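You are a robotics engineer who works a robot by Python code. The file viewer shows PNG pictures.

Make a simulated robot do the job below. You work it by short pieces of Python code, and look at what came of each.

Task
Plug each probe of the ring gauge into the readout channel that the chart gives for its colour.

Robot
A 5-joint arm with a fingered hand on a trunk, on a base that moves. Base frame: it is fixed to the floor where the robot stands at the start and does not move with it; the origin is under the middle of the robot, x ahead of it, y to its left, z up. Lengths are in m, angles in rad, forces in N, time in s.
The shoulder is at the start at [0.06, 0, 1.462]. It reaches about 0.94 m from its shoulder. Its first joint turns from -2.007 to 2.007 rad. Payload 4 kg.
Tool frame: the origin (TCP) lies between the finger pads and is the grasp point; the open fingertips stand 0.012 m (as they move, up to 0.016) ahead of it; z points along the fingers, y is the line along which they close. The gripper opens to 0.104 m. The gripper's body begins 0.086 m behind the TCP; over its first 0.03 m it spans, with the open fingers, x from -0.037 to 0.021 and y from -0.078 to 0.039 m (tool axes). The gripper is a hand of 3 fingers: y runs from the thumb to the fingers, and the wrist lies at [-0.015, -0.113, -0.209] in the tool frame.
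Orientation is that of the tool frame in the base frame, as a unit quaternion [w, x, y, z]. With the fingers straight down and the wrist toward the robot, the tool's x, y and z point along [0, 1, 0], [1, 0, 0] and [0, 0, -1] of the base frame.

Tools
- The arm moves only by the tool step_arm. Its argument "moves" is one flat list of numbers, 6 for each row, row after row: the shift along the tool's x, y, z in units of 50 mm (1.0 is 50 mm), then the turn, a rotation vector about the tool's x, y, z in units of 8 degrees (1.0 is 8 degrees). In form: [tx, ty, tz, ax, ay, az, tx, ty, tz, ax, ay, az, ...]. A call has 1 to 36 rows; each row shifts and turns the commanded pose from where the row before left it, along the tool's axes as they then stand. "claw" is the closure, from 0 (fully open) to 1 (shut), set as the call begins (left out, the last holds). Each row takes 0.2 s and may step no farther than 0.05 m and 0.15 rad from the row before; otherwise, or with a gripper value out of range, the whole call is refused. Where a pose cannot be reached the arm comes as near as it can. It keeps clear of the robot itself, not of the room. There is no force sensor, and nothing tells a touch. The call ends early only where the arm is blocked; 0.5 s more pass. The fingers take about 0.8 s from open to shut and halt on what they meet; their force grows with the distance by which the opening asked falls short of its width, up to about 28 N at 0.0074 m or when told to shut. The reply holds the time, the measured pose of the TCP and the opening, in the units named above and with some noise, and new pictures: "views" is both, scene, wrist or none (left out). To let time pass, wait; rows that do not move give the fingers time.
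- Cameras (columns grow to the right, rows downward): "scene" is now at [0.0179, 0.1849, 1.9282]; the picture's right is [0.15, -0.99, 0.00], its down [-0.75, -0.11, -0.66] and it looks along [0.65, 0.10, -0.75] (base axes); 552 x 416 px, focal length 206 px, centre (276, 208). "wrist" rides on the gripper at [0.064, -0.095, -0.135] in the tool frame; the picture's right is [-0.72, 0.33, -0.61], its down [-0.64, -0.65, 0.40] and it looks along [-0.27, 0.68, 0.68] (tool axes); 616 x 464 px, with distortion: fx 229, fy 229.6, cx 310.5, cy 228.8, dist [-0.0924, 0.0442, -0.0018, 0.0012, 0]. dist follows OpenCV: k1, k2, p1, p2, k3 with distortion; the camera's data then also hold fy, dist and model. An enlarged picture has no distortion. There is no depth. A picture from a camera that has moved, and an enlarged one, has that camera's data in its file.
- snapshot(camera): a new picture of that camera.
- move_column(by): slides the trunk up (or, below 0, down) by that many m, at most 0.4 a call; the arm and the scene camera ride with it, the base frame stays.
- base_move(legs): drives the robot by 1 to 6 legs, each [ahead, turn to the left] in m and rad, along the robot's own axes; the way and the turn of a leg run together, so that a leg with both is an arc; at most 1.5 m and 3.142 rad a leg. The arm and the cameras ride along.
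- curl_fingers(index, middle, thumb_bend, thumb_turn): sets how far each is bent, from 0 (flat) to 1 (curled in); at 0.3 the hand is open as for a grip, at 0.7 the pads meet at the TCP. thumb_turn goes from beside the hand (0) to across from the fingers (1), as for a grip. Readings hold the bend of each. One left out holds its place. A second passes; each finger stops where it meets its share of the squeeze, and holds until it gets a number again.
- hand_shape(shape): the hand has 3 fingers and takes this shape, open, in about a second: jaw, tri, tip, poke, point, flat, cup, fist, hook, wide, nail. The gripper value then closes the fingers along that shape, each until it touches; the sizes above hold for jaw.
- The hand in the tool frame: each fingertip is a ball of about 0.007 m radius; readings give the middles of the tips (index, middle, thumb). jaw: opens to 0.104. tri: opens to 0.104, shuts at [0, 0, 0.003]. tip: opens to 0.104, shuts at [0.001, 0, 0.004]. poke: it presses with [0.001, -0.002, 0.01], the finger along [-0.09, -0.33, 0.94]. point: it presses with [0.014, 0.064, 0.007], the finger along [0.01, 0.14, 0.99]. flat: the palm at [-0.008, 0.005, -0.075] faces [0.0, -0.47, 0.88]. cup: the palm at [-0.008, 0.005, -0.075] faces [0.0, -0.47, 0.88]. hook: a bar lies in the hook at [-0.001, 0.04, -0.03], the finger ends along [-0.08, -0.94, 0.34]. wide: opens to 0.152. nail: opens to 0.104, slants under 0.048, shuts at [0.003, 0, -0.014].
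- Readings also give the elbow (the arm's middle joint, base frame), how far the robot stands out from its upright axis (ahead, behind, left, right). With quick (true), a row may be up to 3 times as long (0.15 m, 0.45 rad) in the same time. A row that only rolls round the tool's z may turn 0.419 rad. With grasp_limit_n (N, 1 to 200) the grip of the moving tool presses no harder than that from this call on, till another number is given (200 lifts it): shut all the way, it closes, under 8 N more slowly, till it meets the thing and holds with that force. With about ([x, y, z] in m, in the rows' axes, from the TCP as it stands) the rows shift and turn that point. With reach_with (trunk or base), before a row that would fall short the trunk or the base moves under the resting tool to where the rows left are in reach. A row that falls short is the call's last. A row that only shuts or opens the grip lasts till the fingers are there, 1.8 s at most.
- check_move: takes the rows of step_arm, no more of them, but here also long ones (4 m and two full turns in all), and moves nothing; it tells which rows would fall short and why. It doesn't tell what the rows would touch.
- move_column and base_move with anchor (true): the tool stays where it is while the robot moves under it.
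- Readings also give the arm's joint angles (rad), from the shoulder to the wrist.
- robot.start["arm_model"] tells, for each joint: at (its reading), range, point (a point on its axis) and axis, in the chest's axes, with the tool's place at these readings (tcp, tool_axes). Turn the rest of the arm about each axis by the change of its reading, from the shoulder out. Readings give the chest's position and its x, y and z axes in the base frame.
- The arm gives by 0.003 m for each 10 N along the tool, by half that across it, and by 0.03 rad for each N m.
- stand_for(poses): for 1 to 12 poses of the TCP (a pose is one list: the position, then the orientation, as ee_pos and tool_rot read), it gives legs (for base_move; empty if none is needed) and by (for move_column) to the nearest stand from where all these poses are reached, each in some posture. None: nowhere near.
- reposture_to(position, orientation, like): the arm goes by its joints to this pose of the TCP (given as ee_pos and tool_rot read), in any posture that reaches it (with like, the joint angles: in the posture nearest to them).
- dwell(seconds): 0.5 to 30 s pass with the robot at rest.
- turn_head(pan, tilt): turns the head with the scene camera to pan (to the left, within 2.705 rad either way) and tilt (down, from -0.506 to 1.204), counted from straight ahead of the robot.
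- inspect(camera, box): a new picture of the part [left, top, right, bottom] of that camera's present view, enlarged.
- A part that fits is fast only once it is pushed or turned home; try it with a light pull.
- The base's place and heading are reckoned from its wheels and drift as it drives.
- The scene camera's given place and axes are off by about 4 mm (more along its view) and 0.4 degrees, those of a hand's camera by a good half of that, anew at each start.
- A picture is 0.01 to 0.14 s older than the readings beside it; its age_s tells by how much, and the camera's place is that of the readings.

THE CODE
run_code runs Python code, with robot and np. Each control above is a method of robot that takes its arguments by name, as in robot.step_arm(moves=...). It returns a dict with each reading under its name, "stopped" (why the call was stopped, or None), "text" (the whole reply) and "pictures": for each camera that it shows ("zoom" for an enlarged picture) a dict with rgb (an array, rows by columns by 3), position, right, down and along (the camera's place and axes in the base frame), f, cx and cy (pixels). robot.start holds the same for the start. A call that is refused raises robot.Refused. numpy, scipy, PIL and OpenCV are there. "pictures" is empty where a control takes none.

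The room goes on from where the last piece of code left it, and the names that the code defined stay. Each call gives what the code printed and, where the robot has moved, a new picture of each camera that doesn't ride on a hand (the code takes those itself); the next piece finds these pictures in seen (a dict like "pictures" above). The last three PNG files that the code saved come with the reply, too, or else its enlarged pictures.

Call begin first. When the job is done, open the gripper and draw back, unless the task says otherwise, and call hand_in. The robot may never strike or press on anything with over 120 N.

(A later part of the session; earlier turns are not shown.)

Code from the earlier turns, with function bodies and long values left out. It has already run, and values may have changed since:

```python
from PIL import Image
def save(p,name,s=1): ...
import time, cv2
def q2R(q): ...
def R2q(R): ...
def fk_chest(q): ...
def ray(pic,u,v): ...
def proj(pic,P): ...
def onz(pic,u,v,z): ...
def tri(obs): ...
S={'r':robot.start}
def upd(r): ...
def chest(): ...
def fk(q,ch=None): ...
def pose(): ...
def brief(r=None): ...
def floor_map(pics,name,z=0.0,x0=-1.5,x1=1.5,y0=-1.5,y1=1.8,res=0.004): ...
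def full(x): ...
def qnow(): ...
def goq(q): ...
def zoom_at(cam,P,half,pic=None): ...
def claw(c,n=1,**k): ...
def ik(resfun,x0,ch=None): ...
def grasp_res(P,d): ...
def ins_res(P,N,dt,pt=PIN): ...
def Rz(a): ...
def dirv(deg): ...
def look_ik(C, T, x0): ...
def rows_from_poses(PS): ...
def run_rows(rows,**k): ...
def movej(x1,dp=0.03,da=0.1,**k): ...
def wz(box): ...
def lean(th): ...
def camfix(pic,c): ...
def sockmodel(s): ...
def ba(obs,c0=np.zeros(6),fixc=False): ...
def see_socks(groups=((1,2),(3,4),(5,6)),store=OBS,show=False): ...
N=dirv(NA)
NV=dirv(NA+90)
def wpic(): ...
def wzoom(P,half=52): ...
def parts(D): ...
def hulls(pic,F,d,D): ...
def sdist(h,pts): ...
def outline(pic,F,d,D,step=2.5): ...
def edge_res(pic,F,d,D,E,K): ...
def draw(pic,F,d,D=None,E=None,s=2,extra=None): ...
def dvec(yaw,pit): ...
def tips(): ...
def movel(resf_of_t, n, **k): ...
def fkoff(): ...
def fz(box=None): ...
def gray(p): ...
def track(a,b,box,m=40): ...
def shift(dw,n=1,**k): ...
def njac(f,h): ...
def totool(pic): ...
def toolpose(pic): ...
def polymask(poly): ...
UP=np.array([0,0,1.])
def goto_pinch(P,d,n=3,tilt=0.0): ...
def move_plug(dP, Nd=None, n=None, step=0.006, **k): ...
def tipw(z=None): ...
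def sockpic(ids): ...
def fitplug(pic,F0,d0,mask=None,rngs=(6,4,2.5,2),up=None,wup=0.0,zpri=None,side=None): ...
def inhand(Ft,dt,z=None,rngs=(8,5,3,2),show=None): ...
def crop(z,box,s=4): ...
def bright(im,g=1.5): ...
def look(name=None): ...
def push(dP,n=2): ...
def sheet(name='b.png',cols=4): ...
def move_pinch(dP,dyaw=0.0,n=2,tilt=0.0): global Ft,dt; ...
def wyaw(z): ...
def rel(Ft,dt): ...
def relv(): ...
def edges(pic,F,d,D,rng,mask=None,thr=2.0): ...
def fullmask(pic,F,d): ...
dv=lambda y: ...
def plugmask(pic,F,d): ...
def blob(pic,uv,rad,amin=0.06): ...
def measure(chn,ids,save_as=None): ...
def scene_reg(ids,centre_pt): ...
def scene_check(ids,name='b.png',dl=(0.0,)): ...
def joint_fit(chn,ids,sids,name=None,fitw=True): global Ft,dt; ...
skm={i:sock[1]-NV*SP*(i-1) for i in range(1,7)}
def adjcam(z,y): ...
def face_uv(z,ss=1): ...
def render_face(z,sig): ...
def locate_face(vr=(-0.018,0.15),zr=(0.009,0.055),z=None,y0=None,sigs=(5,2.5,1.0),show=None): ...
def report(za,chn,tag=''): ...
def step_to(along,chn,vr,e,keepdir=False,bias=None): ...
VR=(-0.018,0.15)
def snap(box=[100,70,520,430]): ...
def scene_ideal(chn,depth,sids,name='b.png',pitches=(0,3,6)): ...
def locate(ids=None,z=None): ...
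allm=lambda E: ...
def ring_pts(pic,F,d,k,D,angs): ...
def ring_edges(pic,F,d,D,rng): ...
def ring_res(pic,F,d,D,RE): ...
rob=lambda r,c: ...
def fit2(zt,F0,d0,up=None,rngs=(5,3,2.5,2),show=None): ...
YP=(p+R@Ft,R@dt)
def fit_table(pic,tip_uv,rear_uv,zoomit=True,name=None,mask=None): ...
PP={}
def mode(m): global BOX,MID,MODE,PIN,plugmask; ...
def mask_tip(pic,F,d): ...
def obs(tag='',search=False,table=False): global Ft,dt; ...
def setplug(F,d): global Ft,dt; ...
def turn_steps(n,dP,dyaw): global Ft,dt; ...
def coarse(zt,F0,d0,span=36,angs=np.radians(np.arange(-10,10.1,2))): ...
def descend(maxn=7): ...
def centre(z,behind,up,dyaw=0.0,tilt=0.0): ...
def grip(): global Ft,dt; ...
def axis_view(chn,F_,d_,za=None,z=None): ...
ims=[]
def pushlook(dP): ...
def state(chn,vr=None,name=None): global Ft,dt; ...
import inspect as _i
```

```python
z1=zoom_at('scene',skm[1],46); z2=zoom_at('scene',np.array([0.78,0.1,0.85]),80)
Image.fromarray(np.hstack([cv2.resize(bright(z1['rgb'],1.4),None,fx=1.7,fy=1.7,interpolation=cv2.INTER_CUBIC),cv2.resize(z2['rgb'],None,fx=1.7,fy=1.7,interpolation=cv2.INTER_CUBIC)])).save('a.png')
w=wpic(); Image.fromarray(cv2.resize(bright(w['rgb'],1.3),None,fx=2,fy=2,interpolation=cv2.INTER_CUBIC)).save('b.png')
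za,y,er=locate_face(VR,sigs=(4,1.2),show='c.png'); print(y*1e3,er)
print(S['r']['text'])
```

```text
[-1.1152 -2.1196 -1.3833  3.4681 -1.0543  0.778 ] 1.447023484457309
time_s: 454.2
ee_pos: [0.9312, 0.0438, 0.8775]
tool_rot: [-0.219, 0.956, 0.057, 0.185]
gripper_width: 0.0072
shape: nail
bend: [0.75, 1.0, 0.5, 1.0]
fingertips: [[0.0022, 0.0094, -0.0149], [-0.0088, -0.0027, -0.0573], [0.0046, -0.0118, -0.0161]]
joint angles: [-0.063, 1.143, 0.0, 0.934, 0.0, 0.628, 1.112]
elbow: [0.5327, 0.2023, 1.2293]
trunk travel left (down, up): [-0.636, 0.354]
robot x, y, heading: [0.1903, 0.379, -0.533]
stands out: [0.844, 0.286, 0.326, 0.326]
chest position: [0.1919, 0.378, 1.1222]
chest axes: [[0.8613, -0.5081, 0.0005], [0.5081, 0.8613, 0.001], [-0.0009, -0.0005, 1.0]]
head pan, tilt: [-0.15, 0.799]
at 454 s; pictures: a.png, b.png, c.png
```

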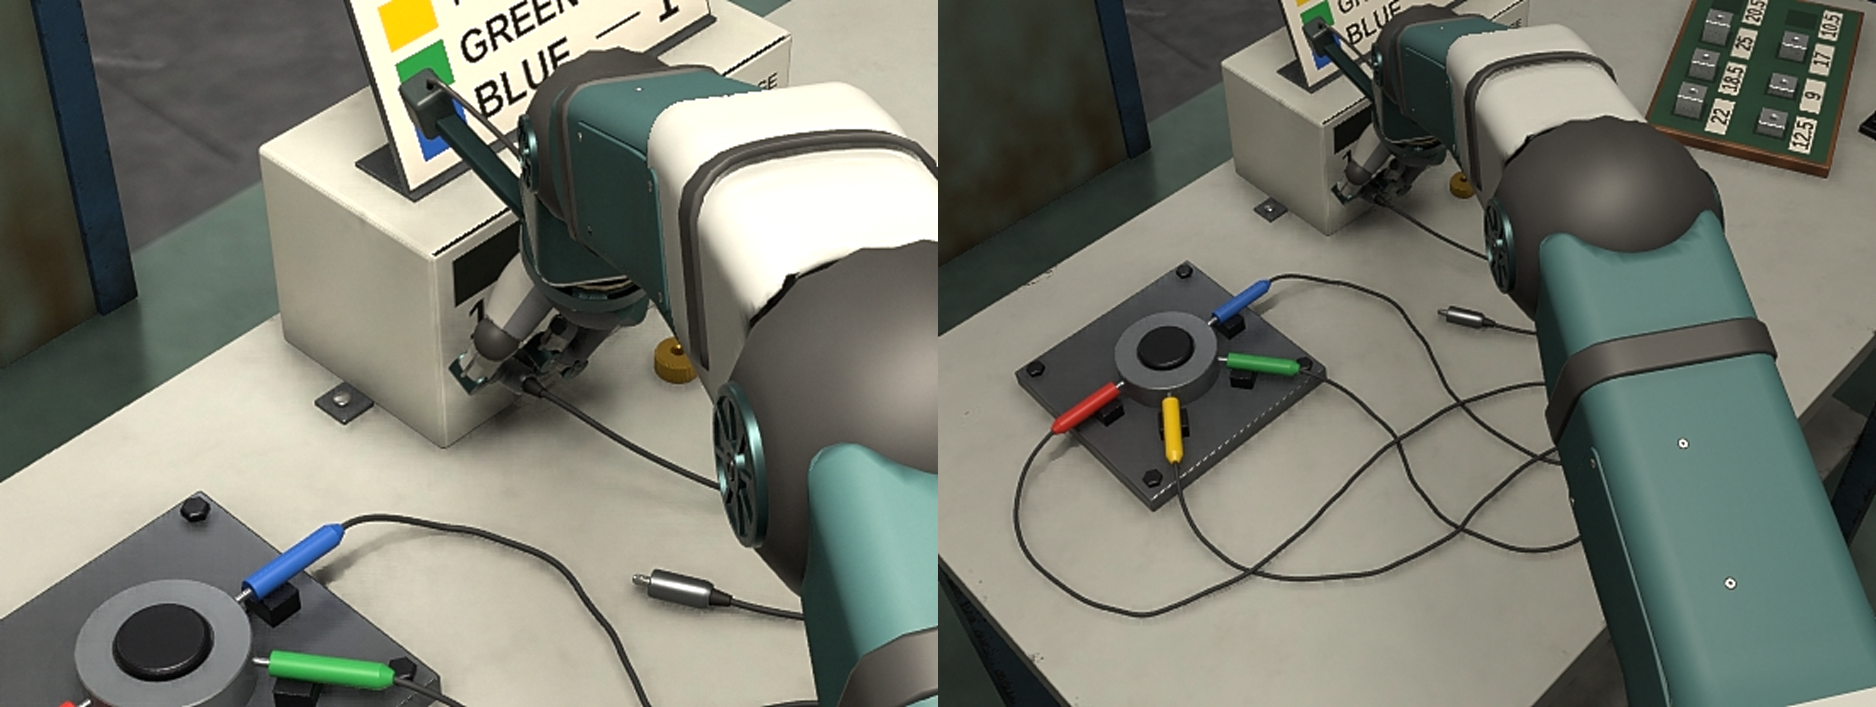

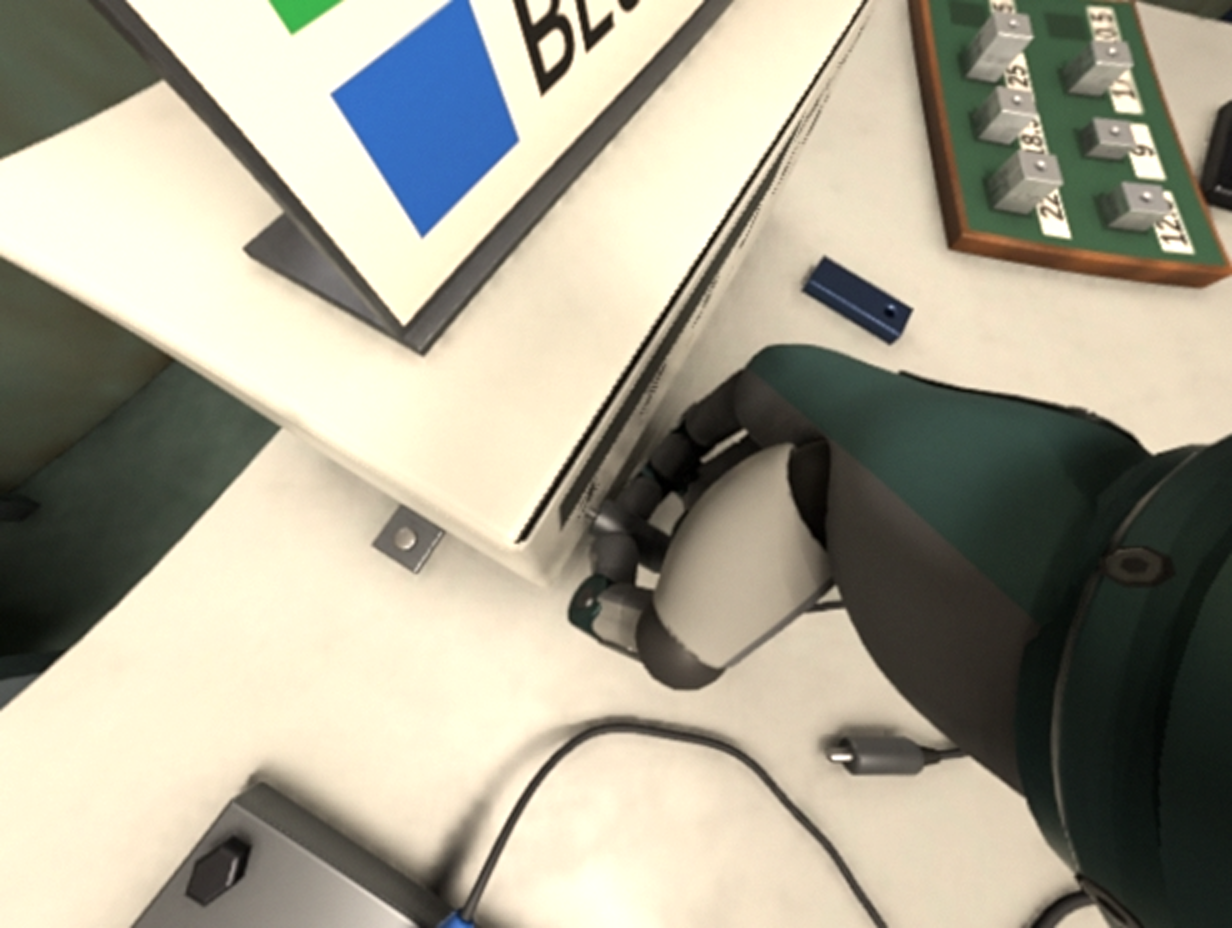

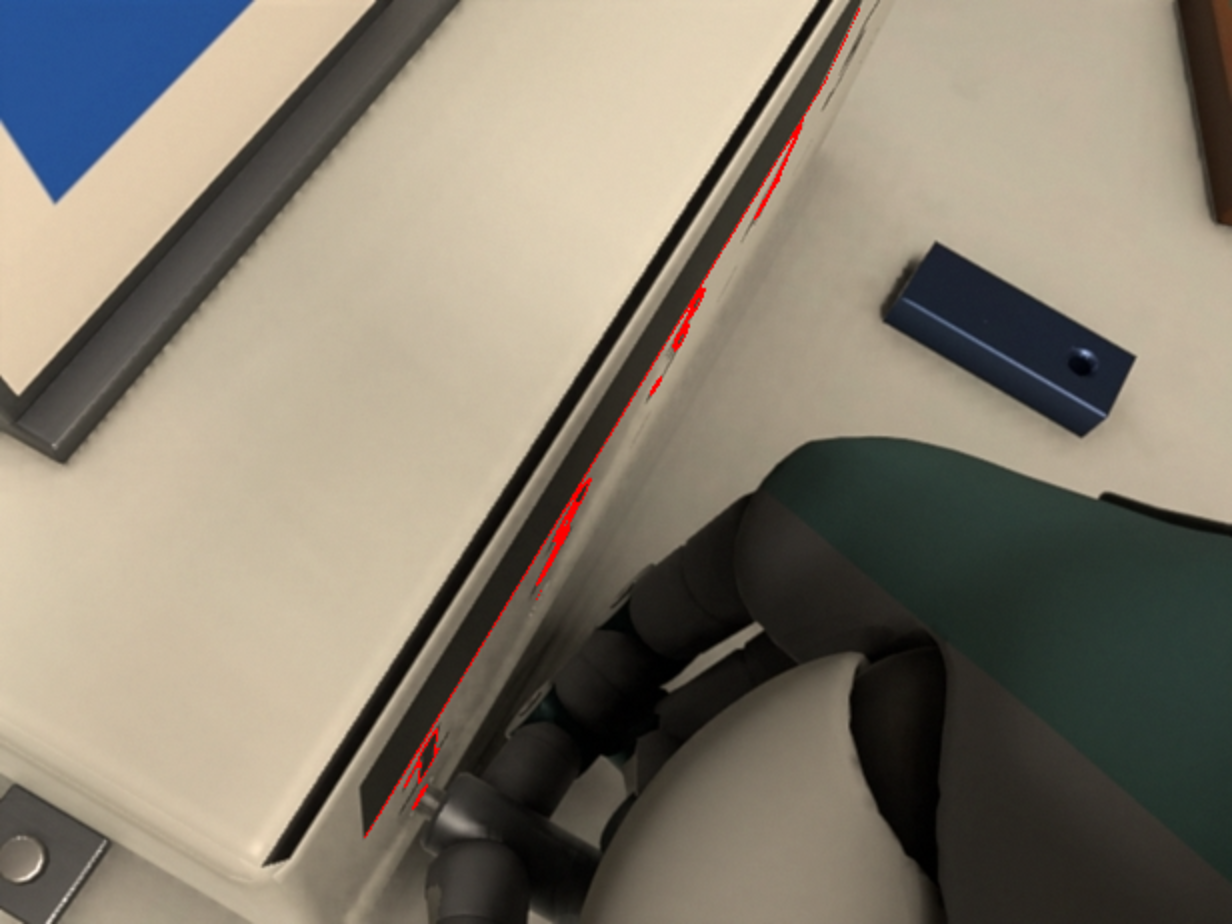

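```python
ims.clear()
def lk(tag=''):
    z=fz(); ims.append(bright(crop(z,[130,90,430,350],2),1.5)); print(tag,S['r']['ee_pos'],S['r']['gripper_width'],S['r']['fingertips'][0],S['r']['fingertips'][2]); return z
lk()
push(0.002*N); lk()
push(0.0012*UP); lk()
push(-0.0024*UP); lk()
push(0.0012*UP); lk()
push(0.001*NV); lk()
sheet('b.png',3)
```

```text
[0.9312, 0.0438, 0.8775] 0.0072 [0.0022, 0.0094, -0.0149] [0.0046, -0.0118, -0.0161]
[0.9331, 0.0438, 0.8767] 0.0073
 [0.9331, 0.0438, 0.8767] 0.0073 [0.0022, 0.0094, -0.0149] [0.0046, -0.0118, -0.0161]
[0.9336, 0.0435, 0.8781] 0.0071
 [0.9336, 0.0435, 0.8781] 0.0071 [0.0022, 0.0094, -0.0149] [0.0046, -0.0118, -0.0161]
[0.9338, 0.0433, 0.8776] 0.0072
 [0.9338, 0.0433, 0.8776] 0.0072 [0.0022, 0.0094, -0.0149] [0.0046, -0.0118, -0.0161]
[0.9338, 0.0432, 0.8776] 0.0072
 [0.9338, 0.0432, 0.8776] 0.0072 [0.0022, 0.0094, -0.0149] [0.0046, -0.0118, -0.0161]
[0.9337, 0.0436, 0.8778] 0.0072
 [0.9337, 0.0436, 0.8778] 0.0072 [0.0022, 0.0094, -0.0149] [0.0046, -0.0118, -0.0161]
at 460 s; pictures: scene, b.png
```

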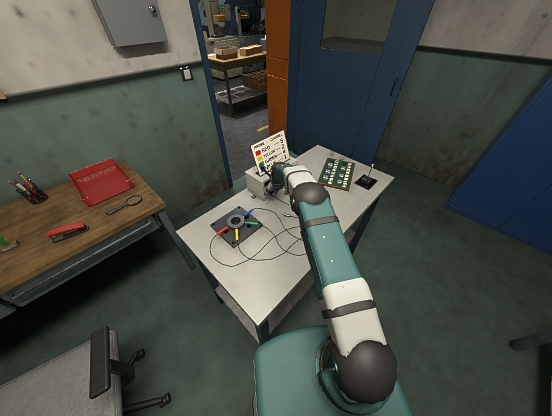

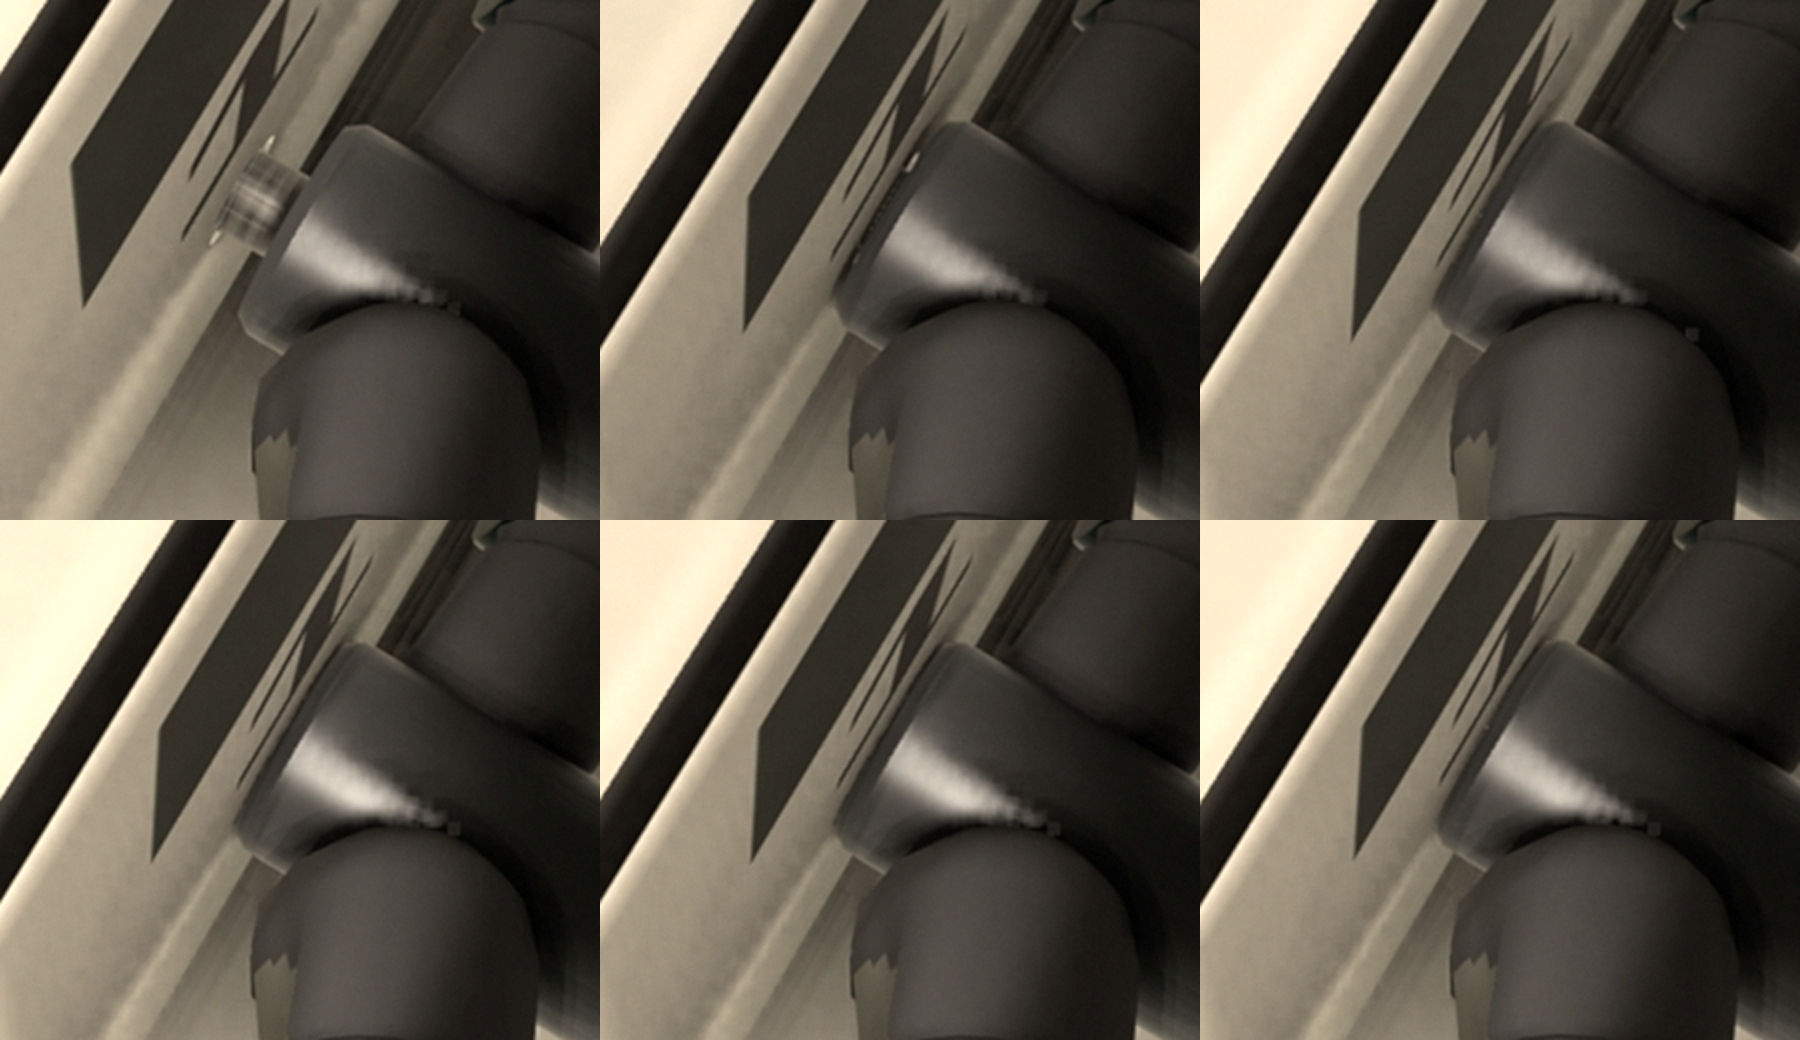

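```python
ims.clear()
push(0.001*N-0.0008*NV); lk('home')
push(-0.002*N); lk('unload')
push(-0.0015*N); lk('unload2')
claw(1.0,3,grasp_limit_n=3); upd(robot.dwell(seconds=0.7)); lk('weak')
push(-0.002*N); lk('pull')
push(-0.002*N); lk('pull2')
sheet('b.png',3)
```

```text
[0.934, 0.0435, 0.8777] 0.0072
home [0.934, 0.0435, 0.8777] 0.0072 [0.0022, 0.0094, -0.0149] [0.0046, -0.0118, -0.0161]
[0.9338, 0.0436, 0.8779] 0.0072
unload [0.9338, 0.0436, 0.8779] 0.0072 [0.0022, 0.0094, -0.0149] [0.0046, -0.0118, -0.0161]
[0.9337, 0.0436, 0.8782] 0.0072
unload2 [0.9337, 0.0436, 0.8782] 0.0072 [0.0022, 0.0094, -0.0149] [0.0039, -0.0122, -0.0148]
weak [0.9342, 0.0451, 0.8774] 0.0085 [0.0031, 0.0116, -0.0132] [0.0026, -0.0143, -0.0147]
[0.9321, 0.0444, 0.8774] 0.0086
pull [0.9321, 0.0444, 0.8774] 0.0086 [0.0031, 0.0116, -0.0132] [0.0026, -0.0143, -0.0147]
[0.9317, 0.043, 0.8789] 0.0085
pull2 [0.9317, 0.043, 0.8789] 0.0085 [0.0031, 0.0116, -0.0132] [0.0026, -0.0143, -0.0147]
at 467 s; pictures: scene, b.png
```

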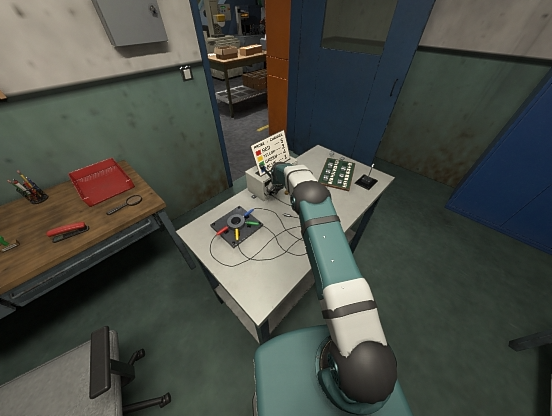

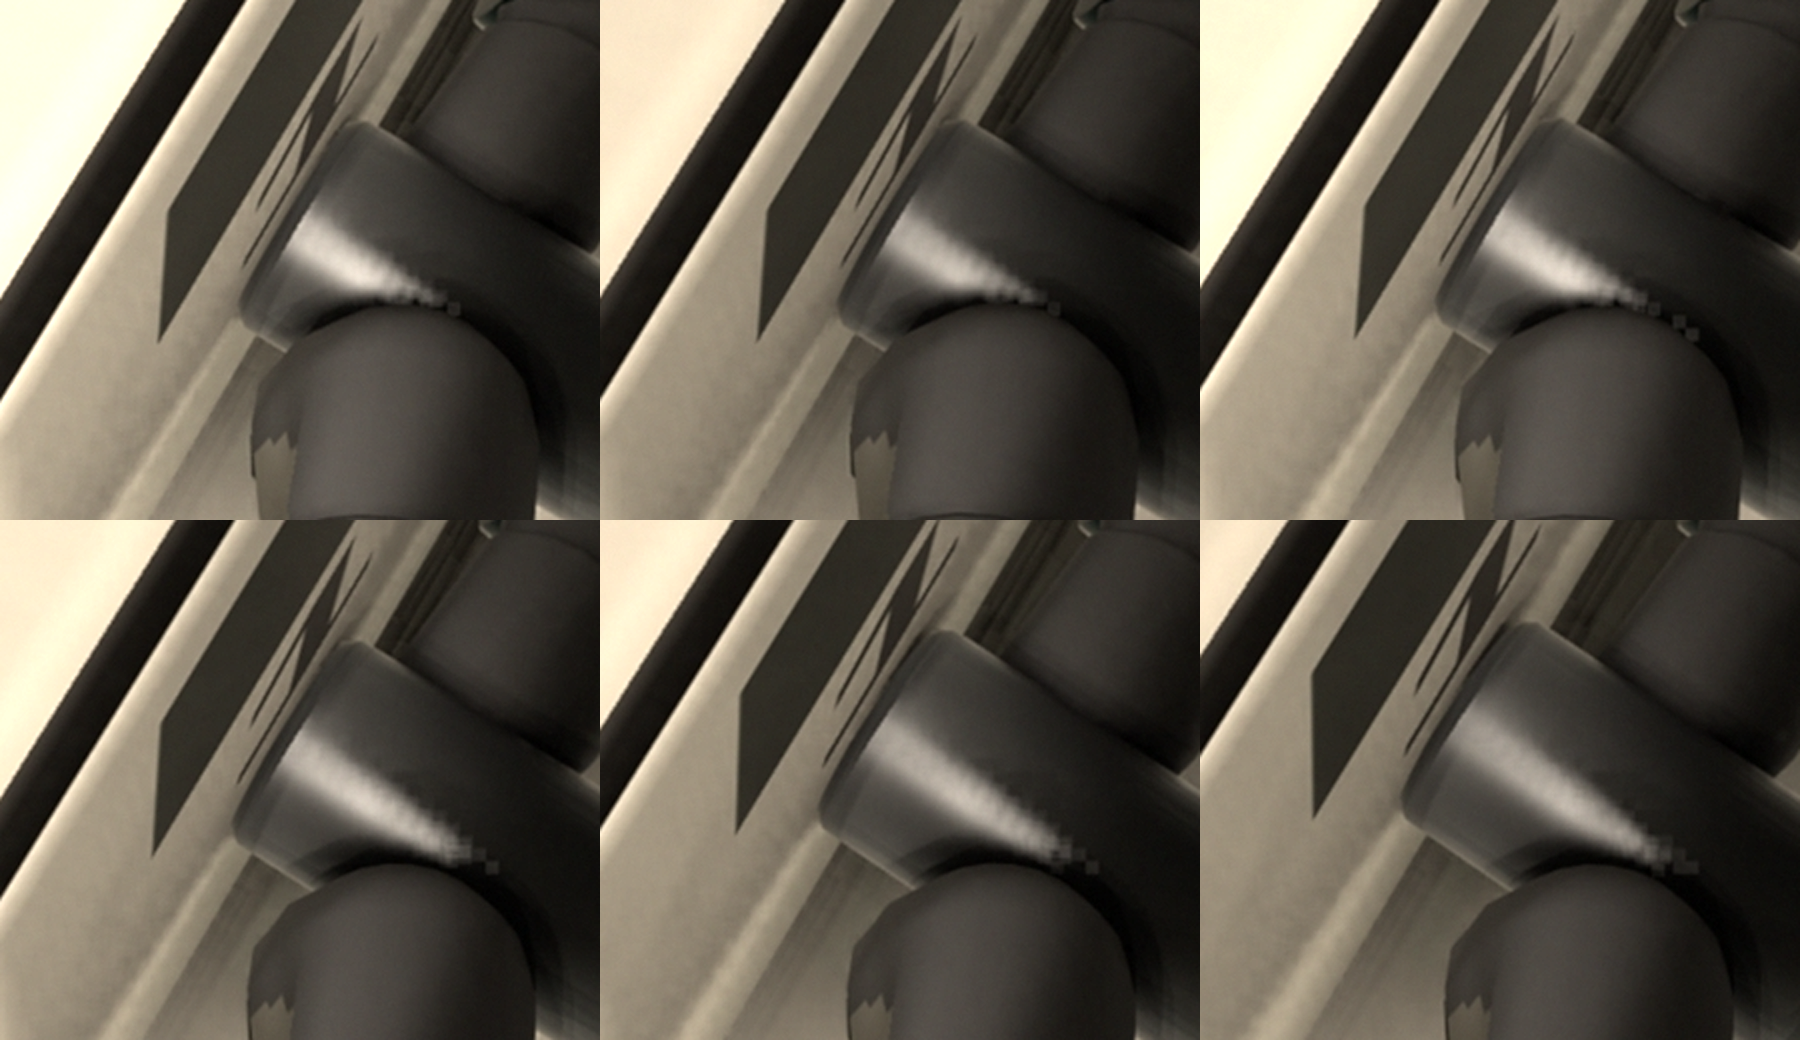

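```python
ims.clear()
claw(0.76,5,grasp_limit_n=200); upd(robot.dwell(seconds=0.5)); lk('open')
move_plug(-0.010*N+0.022*UP,None); lk('up')
move_plug(-0.04*N+0.015*UP,None); upd(robot.dwell(seconds=0.5))
sheet('b.png',2)
z=wzoom(skm[1]); Image.fromarray(cv2.resize(bright(z['rgb'],1.3),None,fx=1.5,fy=1.5)).save('a.png')
w=wpic(); Image.fromarray(cv2.resize(w['rgb'],None,fx=2,fy=2,interpolation=cv2.INTER_CUBIC)).save('c.png')
print(S['r']['ee_pos'],qnow().round(3),YP,PP)
```

```text
open [0.9301, 0.0436, 0.878] 0.0256 [0.0019, 0.0196, -0.0123] [0.0022, -0.0205, -0.0147]
up [0.9202, 0.0442, 0.8999] 0.0256 [0.0019, 0.0196, -0.0123] [0.0022, -0.0205, -0.0147]
[0.8787, 0.0378, 0.9156] [-0.023  0.92   0.     1.25   0.     0.525  1.063] (array([0.7984, 0.0481, 0.8485]), array([0.8401, 0.5425, 0.0002])) {'G': (array([ 0.8175, -0.0655,  0.8469]), array([0.996 , 0.0888, 0.    ])), 'R': (array([ 0.8448, -0.1104,  0.847 ]), array([0.9727, 0.2319, 0.    ])), 'B': (array([ 0.8197, -0.1557,  0.847 ]), array([0.9998, 0.0199, 0.    ]))}
at 473 s; pictures: scene, b.png, a.png, c.png
```

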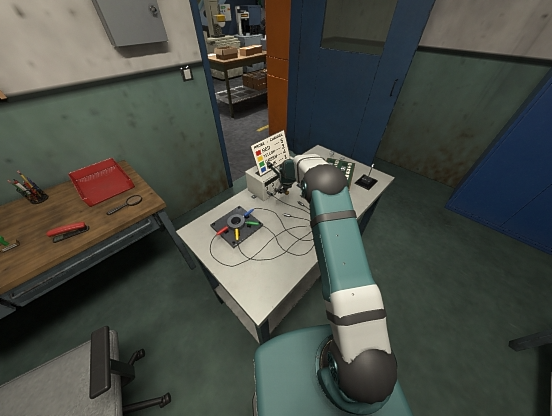

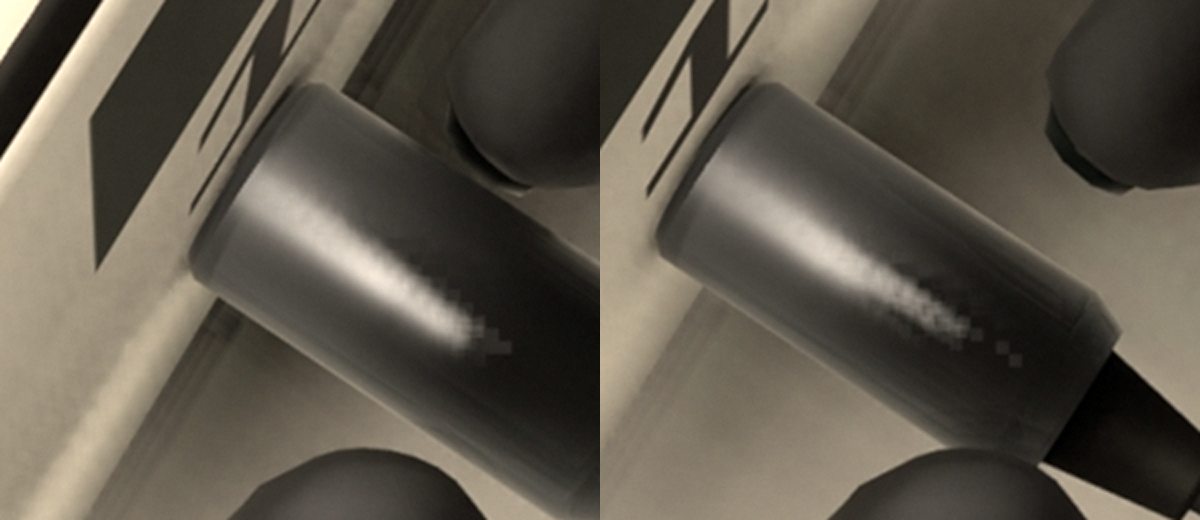

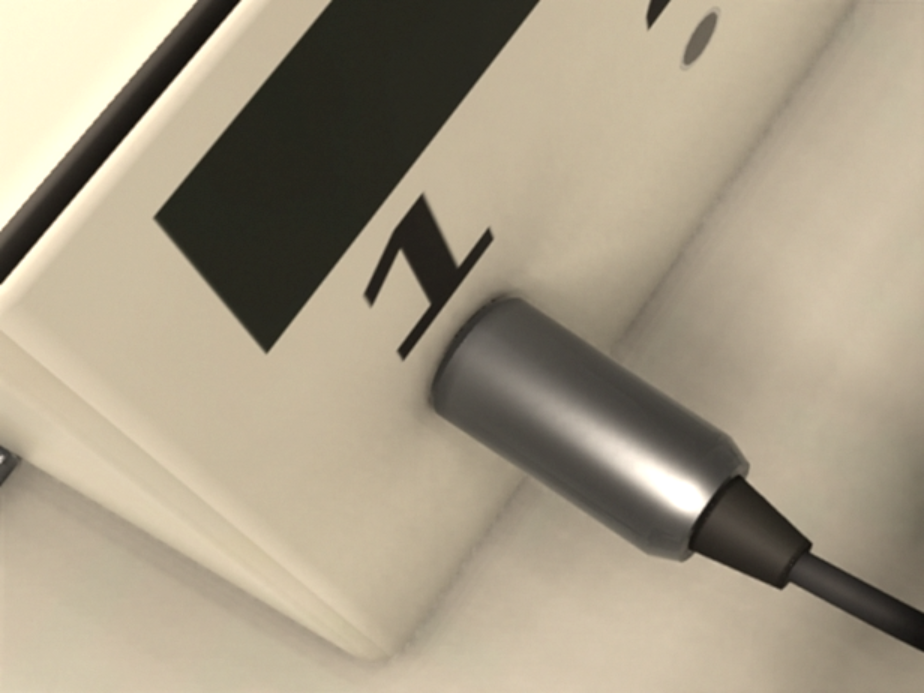

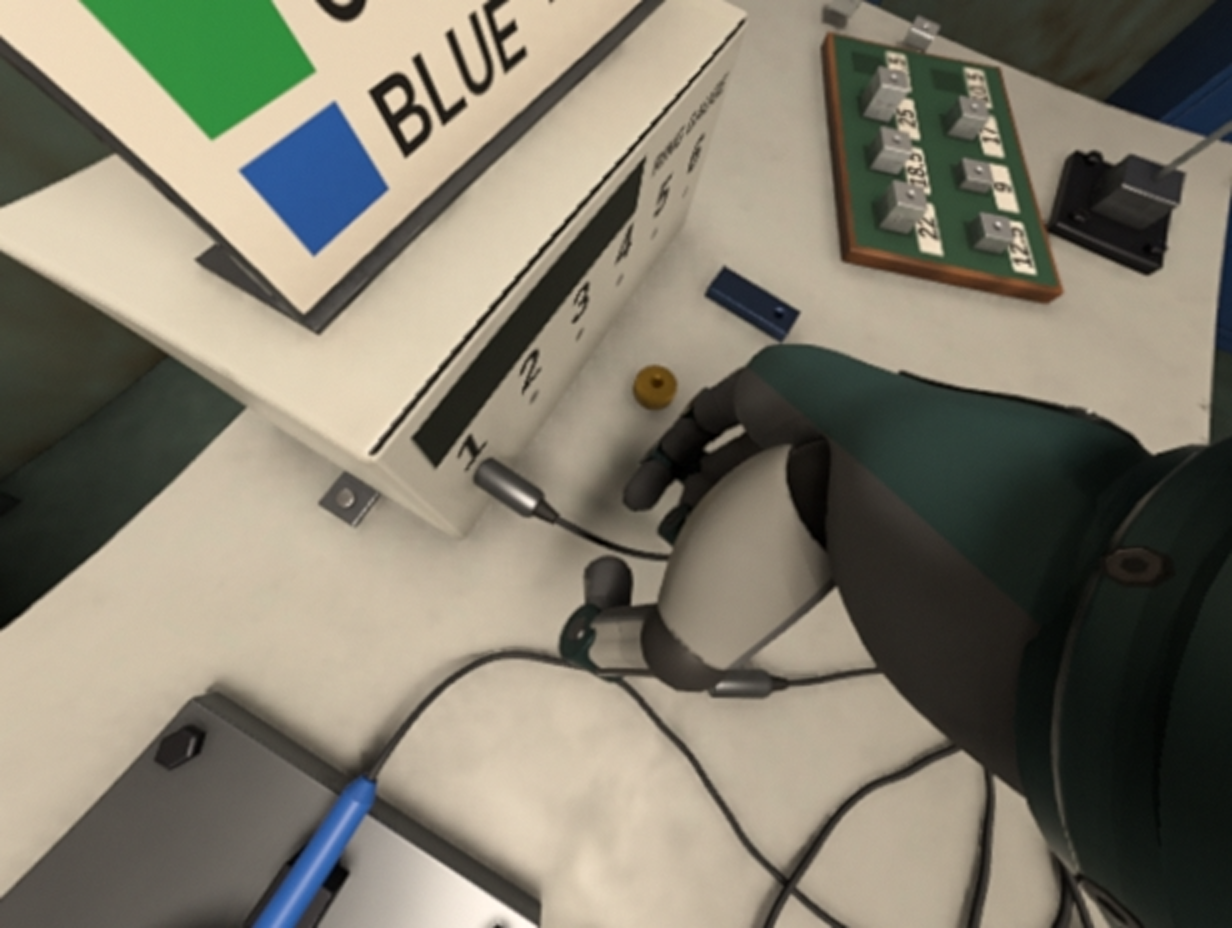

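```python
F,d=YP
goto_pinch(F-0.0175*d+0.09*UP,d,n=12,tilt=1.5); upd(robot.dwell(seconds=0.5))
print(S['r']['ee_pos'],qnow().round(3))
w=wpic(); Image.fromarray(cv2.resize(w['rgb'],None,fx=2,fy=2,interpolation=cv2.INTER_CUBIC)).save('c.png')
z2=zoom_at('scene',np.array([0.78,0.0,0.85]),80); Image.fromarray(cv2.resize(z2['rgb'],None,fx=2,fy=2,interpolation=cv2.INTER_CUBIC)).save('a.png')
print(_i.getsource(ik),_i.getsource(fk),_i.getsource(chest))
```

```text
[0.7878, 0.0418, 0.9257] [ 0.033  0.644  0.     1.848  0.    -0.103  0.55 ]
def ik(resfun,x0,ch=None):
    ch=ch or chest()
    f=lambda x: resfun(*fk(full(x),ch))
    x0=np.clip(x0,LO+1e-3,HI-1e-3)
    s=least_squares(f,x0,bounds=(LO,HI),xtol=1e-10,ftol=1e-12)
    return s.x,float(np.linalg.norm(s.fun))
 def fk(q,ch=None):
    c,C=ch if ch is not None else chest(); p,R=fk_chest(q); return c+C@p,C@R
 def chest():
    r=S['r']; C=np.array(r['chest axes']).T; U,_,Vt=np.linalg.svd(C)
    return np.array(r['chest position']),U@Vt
at 477 s; pictures: scene, c.png, a.png
```

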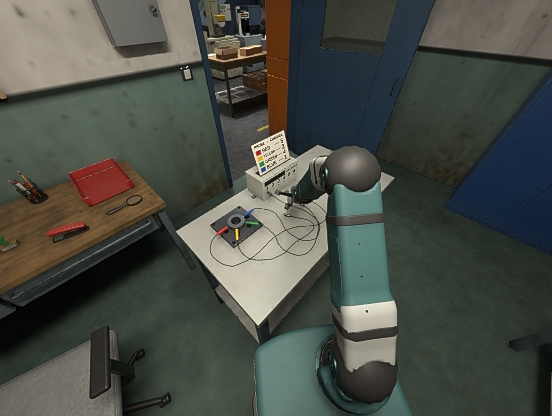

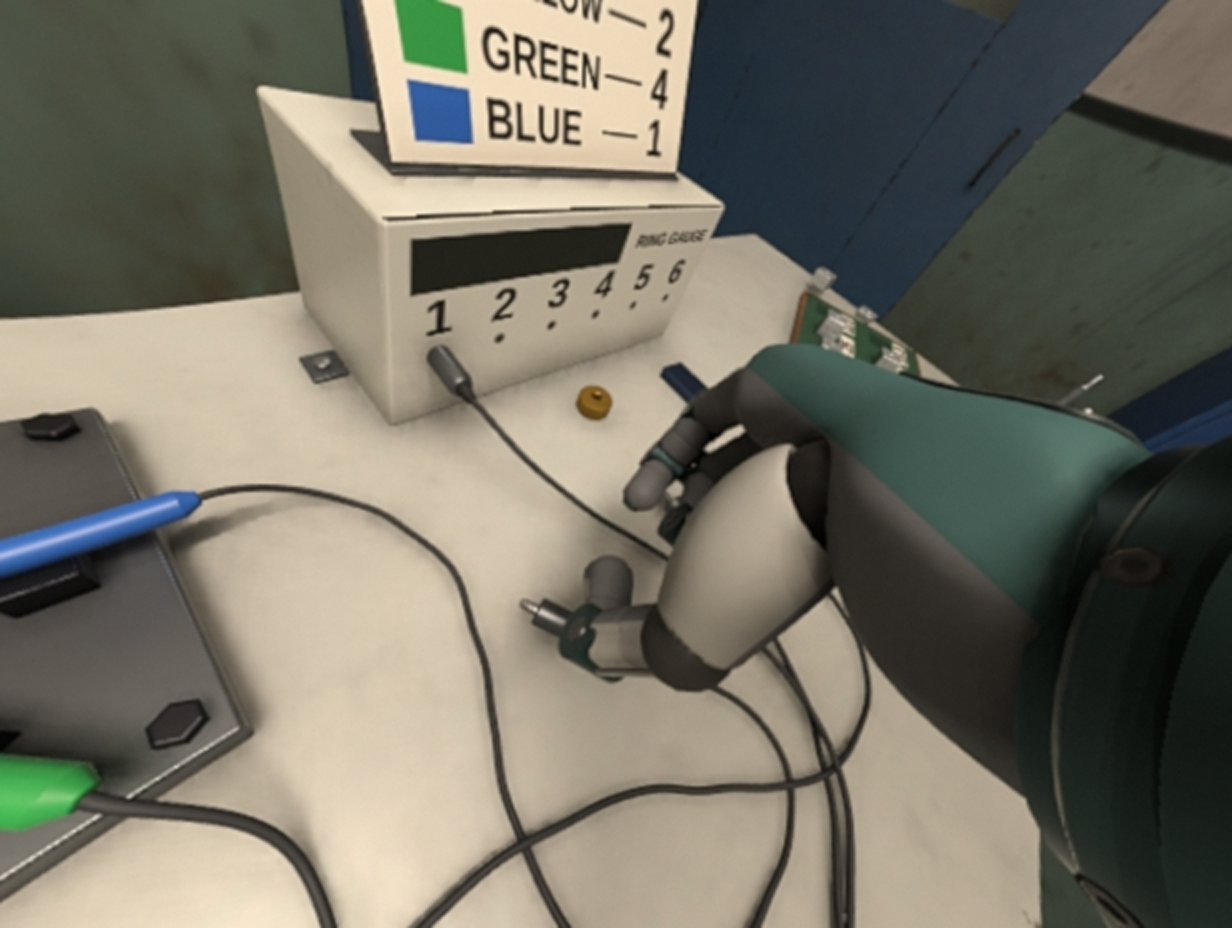

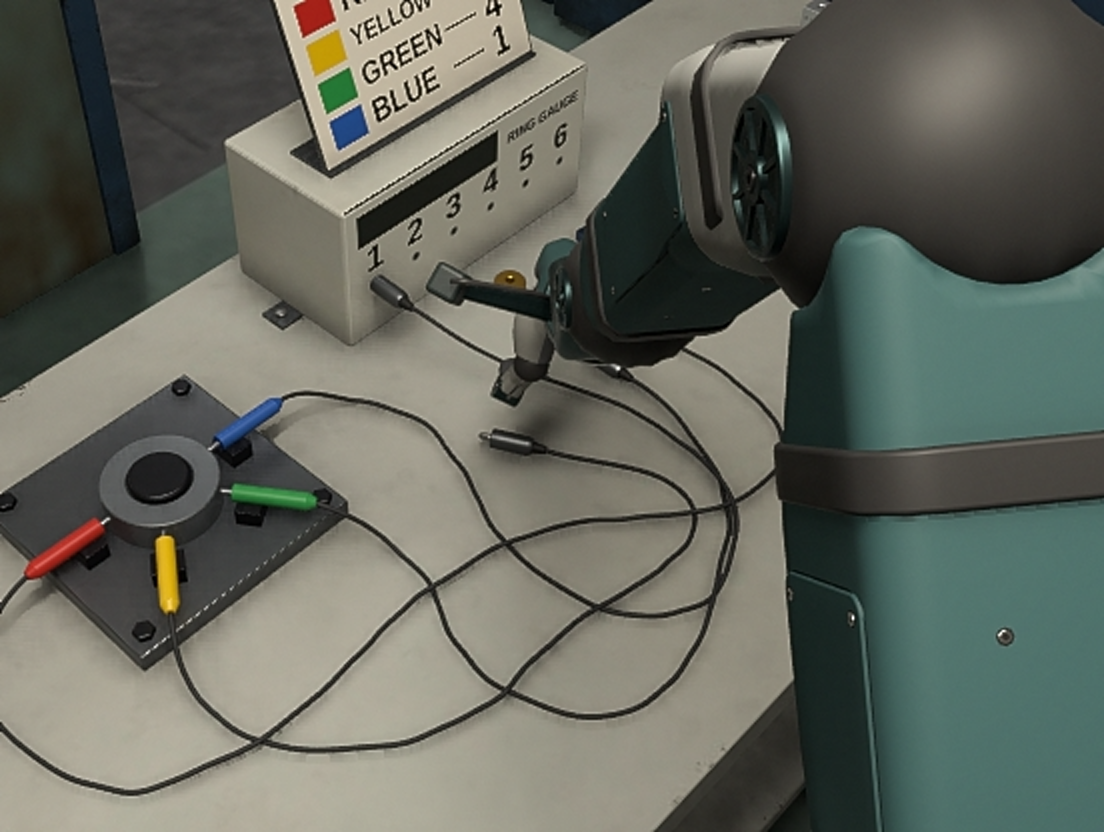

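```python
ims.clear()
F,d=YP
goto_pinch(F-0.0175*d+0.018*UP,d,n=8,tilt=1.5); upd(robot.dwell(seconds=0.5))
setplug(F,d); z=obs('above',table=True); wyaw(z)
centre(z,0.0175,-0.008,0,tilt=1.5); z=obs('c',table=True); wyaw(z)
sheet('b.png',2); print(qnow().round(3))
```

```text
above 479.0 0.0256 [0.7865, 0.0402, 0.8512] behind 19.5 side -1.0 up -18.9 lean 20.9 yaw -0.2 | ring n 16 40 med 0.16 0.10, edge 0.26
   plug front [0.8003 0.0494 0.8472] yaw 33.1 hand yaw 32.9
c 480.2 0.0256 [0.7862, 0.0411, 0.8422] behind 18.0 side -0.2 up -9.2 lean 21.0 yaw -0.2 | ring n 15 40 med 0.10 0.10, edge 0.25
   plug front [0.7991 0.0502 0.8476] yaw 33.1 hand yaw 32.9
[ 0.033  0.833  0.     1.815  0.    -0.26   0.55 ]
at 480 s; pictures: scene, b.png
```

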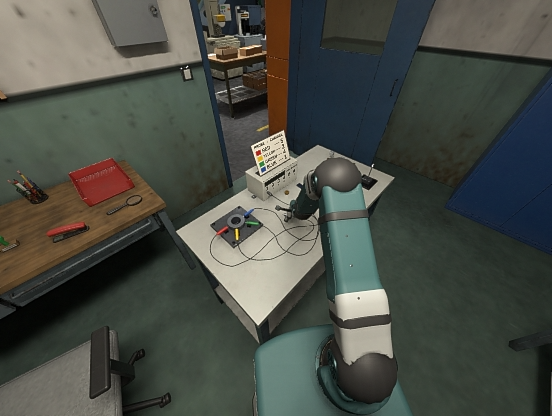

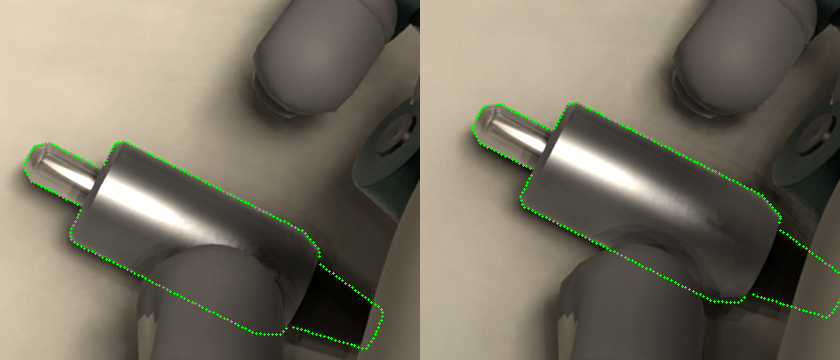

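```python
ims.clear()
centre(z,0.018,-0.0055,0,tilt=1.5)
z=descend()
z=grip()
sheet('b.png',4)
```

```text
start 481.5 0.0256 [0.7865, 0.0409, 0.837] behind 18.0 side 0.0 up -4.9 lean 21.0 yaw -0.2 | ring n 16 39 med 0.16 0.10, edge 0.25
down 482.2 0.0256 [0.7869, 0.0419, 0.8367] behind 17.7 side -0.0 up -3.8 lean 20.4 yaw -0.3 | ring n 15 36 med -0.01 0.10, edge 0.24
    [ 0.1 -0.4] [-0.2 -0.2]
down 482.4 0.0256 [0.7868, 0.0419, 0.8365] behind 17.6 side -0.1 up -3.4 lean 20.4 yaw -0.3 | ring n 15 34 med 0.00 0.10, edge 0.23
    [ 0.4 -0.5] [-0.2 -0.2]
closed 485.6 0.0068 [0.7867, 0.042, 0.8372] behind 17.7 side -2.1 up -4.2 lean 20.2 yaw -1.4 | ring n 16 40 med -0.20 0.10, edge 0.19
up4 486.3 0.0068 [0.7855, 0.0415, 0.8418] behind 17.7 side -2.2 up -4.3 lean 19.2 yaw -1.1 | ring n 16 40 med -0.16 0.10, edge 0.17
up9 487.7 0.0067 [0.786, 0.0423, 0.8462] behind 17.7 side -2.2 up -4.4 lean 19.2 yaw -1.1 | ring n 16 40 med -0.10 0.01, edge 0.15
at 488 s; pictures: scene, b.png
```

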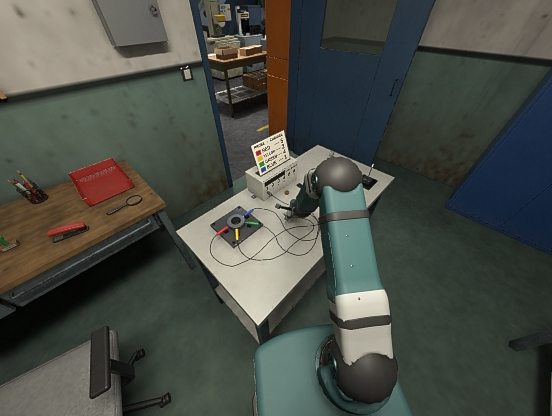

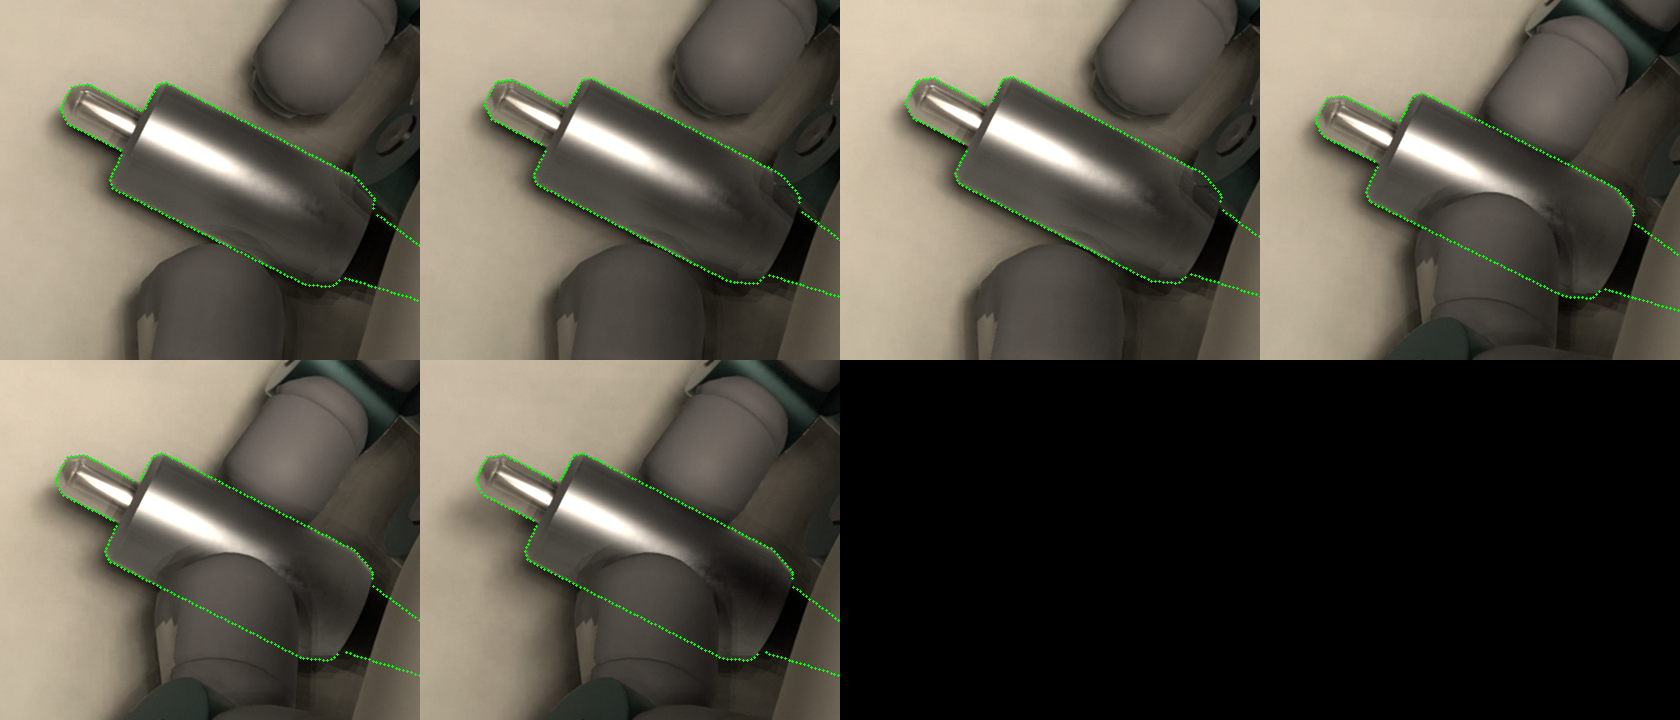

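```python
ims.clear()
shift([0,0,-0.009],3); upd(robot.dwell(seconds=0.5)); obs('down',search=True)
claw(0.76,5,grasp_limit_n=200); upd(robot.dwell(seconds=0.5)); z=obs('open',table=True); wyaw(z)
z0=z; ib=[350,60,470,190]; tb=[235,330,330,440]
for i in range(4):
    move_pinch([0,0,-0.001],n=1); upd(robot.dwell(seconds=0.5)); z=obs('down',table=True); b,c=track(z0,z,ib,15)[0],track(z0,z,tb,15)[0]; print('   ',b,c)
    if np.abs(b).max()>1.5 or np.abs(c).max()>2 or relv()[2]>-0.0015: break
sheet('b.png',3)
```

```text
down 489.1 0.0071 [0.7856, 0.0427, 0.8375] behind 17.8 side -2.4 up -3.9 lean 20.0 yaw -0.2 | ring n 16 40 med -0.05 0.09, edge 0.20
open 491.4 0.026 [0.7869, 0.0421, 0.8352] behind 17.9 side -1.9 up -3.2 lean 20.3 yaw -0.6 | ring n 16 39 med 0.09 0.09, edge 0.19
   plug front [0.797  0.0523 0.8459] yaw 33.4 hand yaw 32.8
down 492.6 0.026 [0.7861, 0.0424, 0.8354] behind 17.8 side -1.9 up -2.6 lean 20.3 yaw -0.7 | ring n 16 39 med 0.05 0.10, edge 0.18
    [ 0.2 -0. ] [-0. -0.]
down 493.4 0.0261 [0.787, 0.0414, 0.8348] behind 17.7 side -1.9 up -1.5 lean 20.4 yaw -0.6 | ring n 16 36 med 0.05 0.10, edge 0.19
    [ 0.4 -0.3] [ 0.  -0.1]
down 494.4 0.0256 [0.787, 0.0417, 0.8343] behind 17.6 side -1.7 up -1.2 lean 20.3 yaw -0.6 | ring n 17 35 med 0.00 0.09, edge 0.17
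    [ 0.8 -1. ] [ 1.4 -1.6]
at 494 s; pictures: scene, b.png
```

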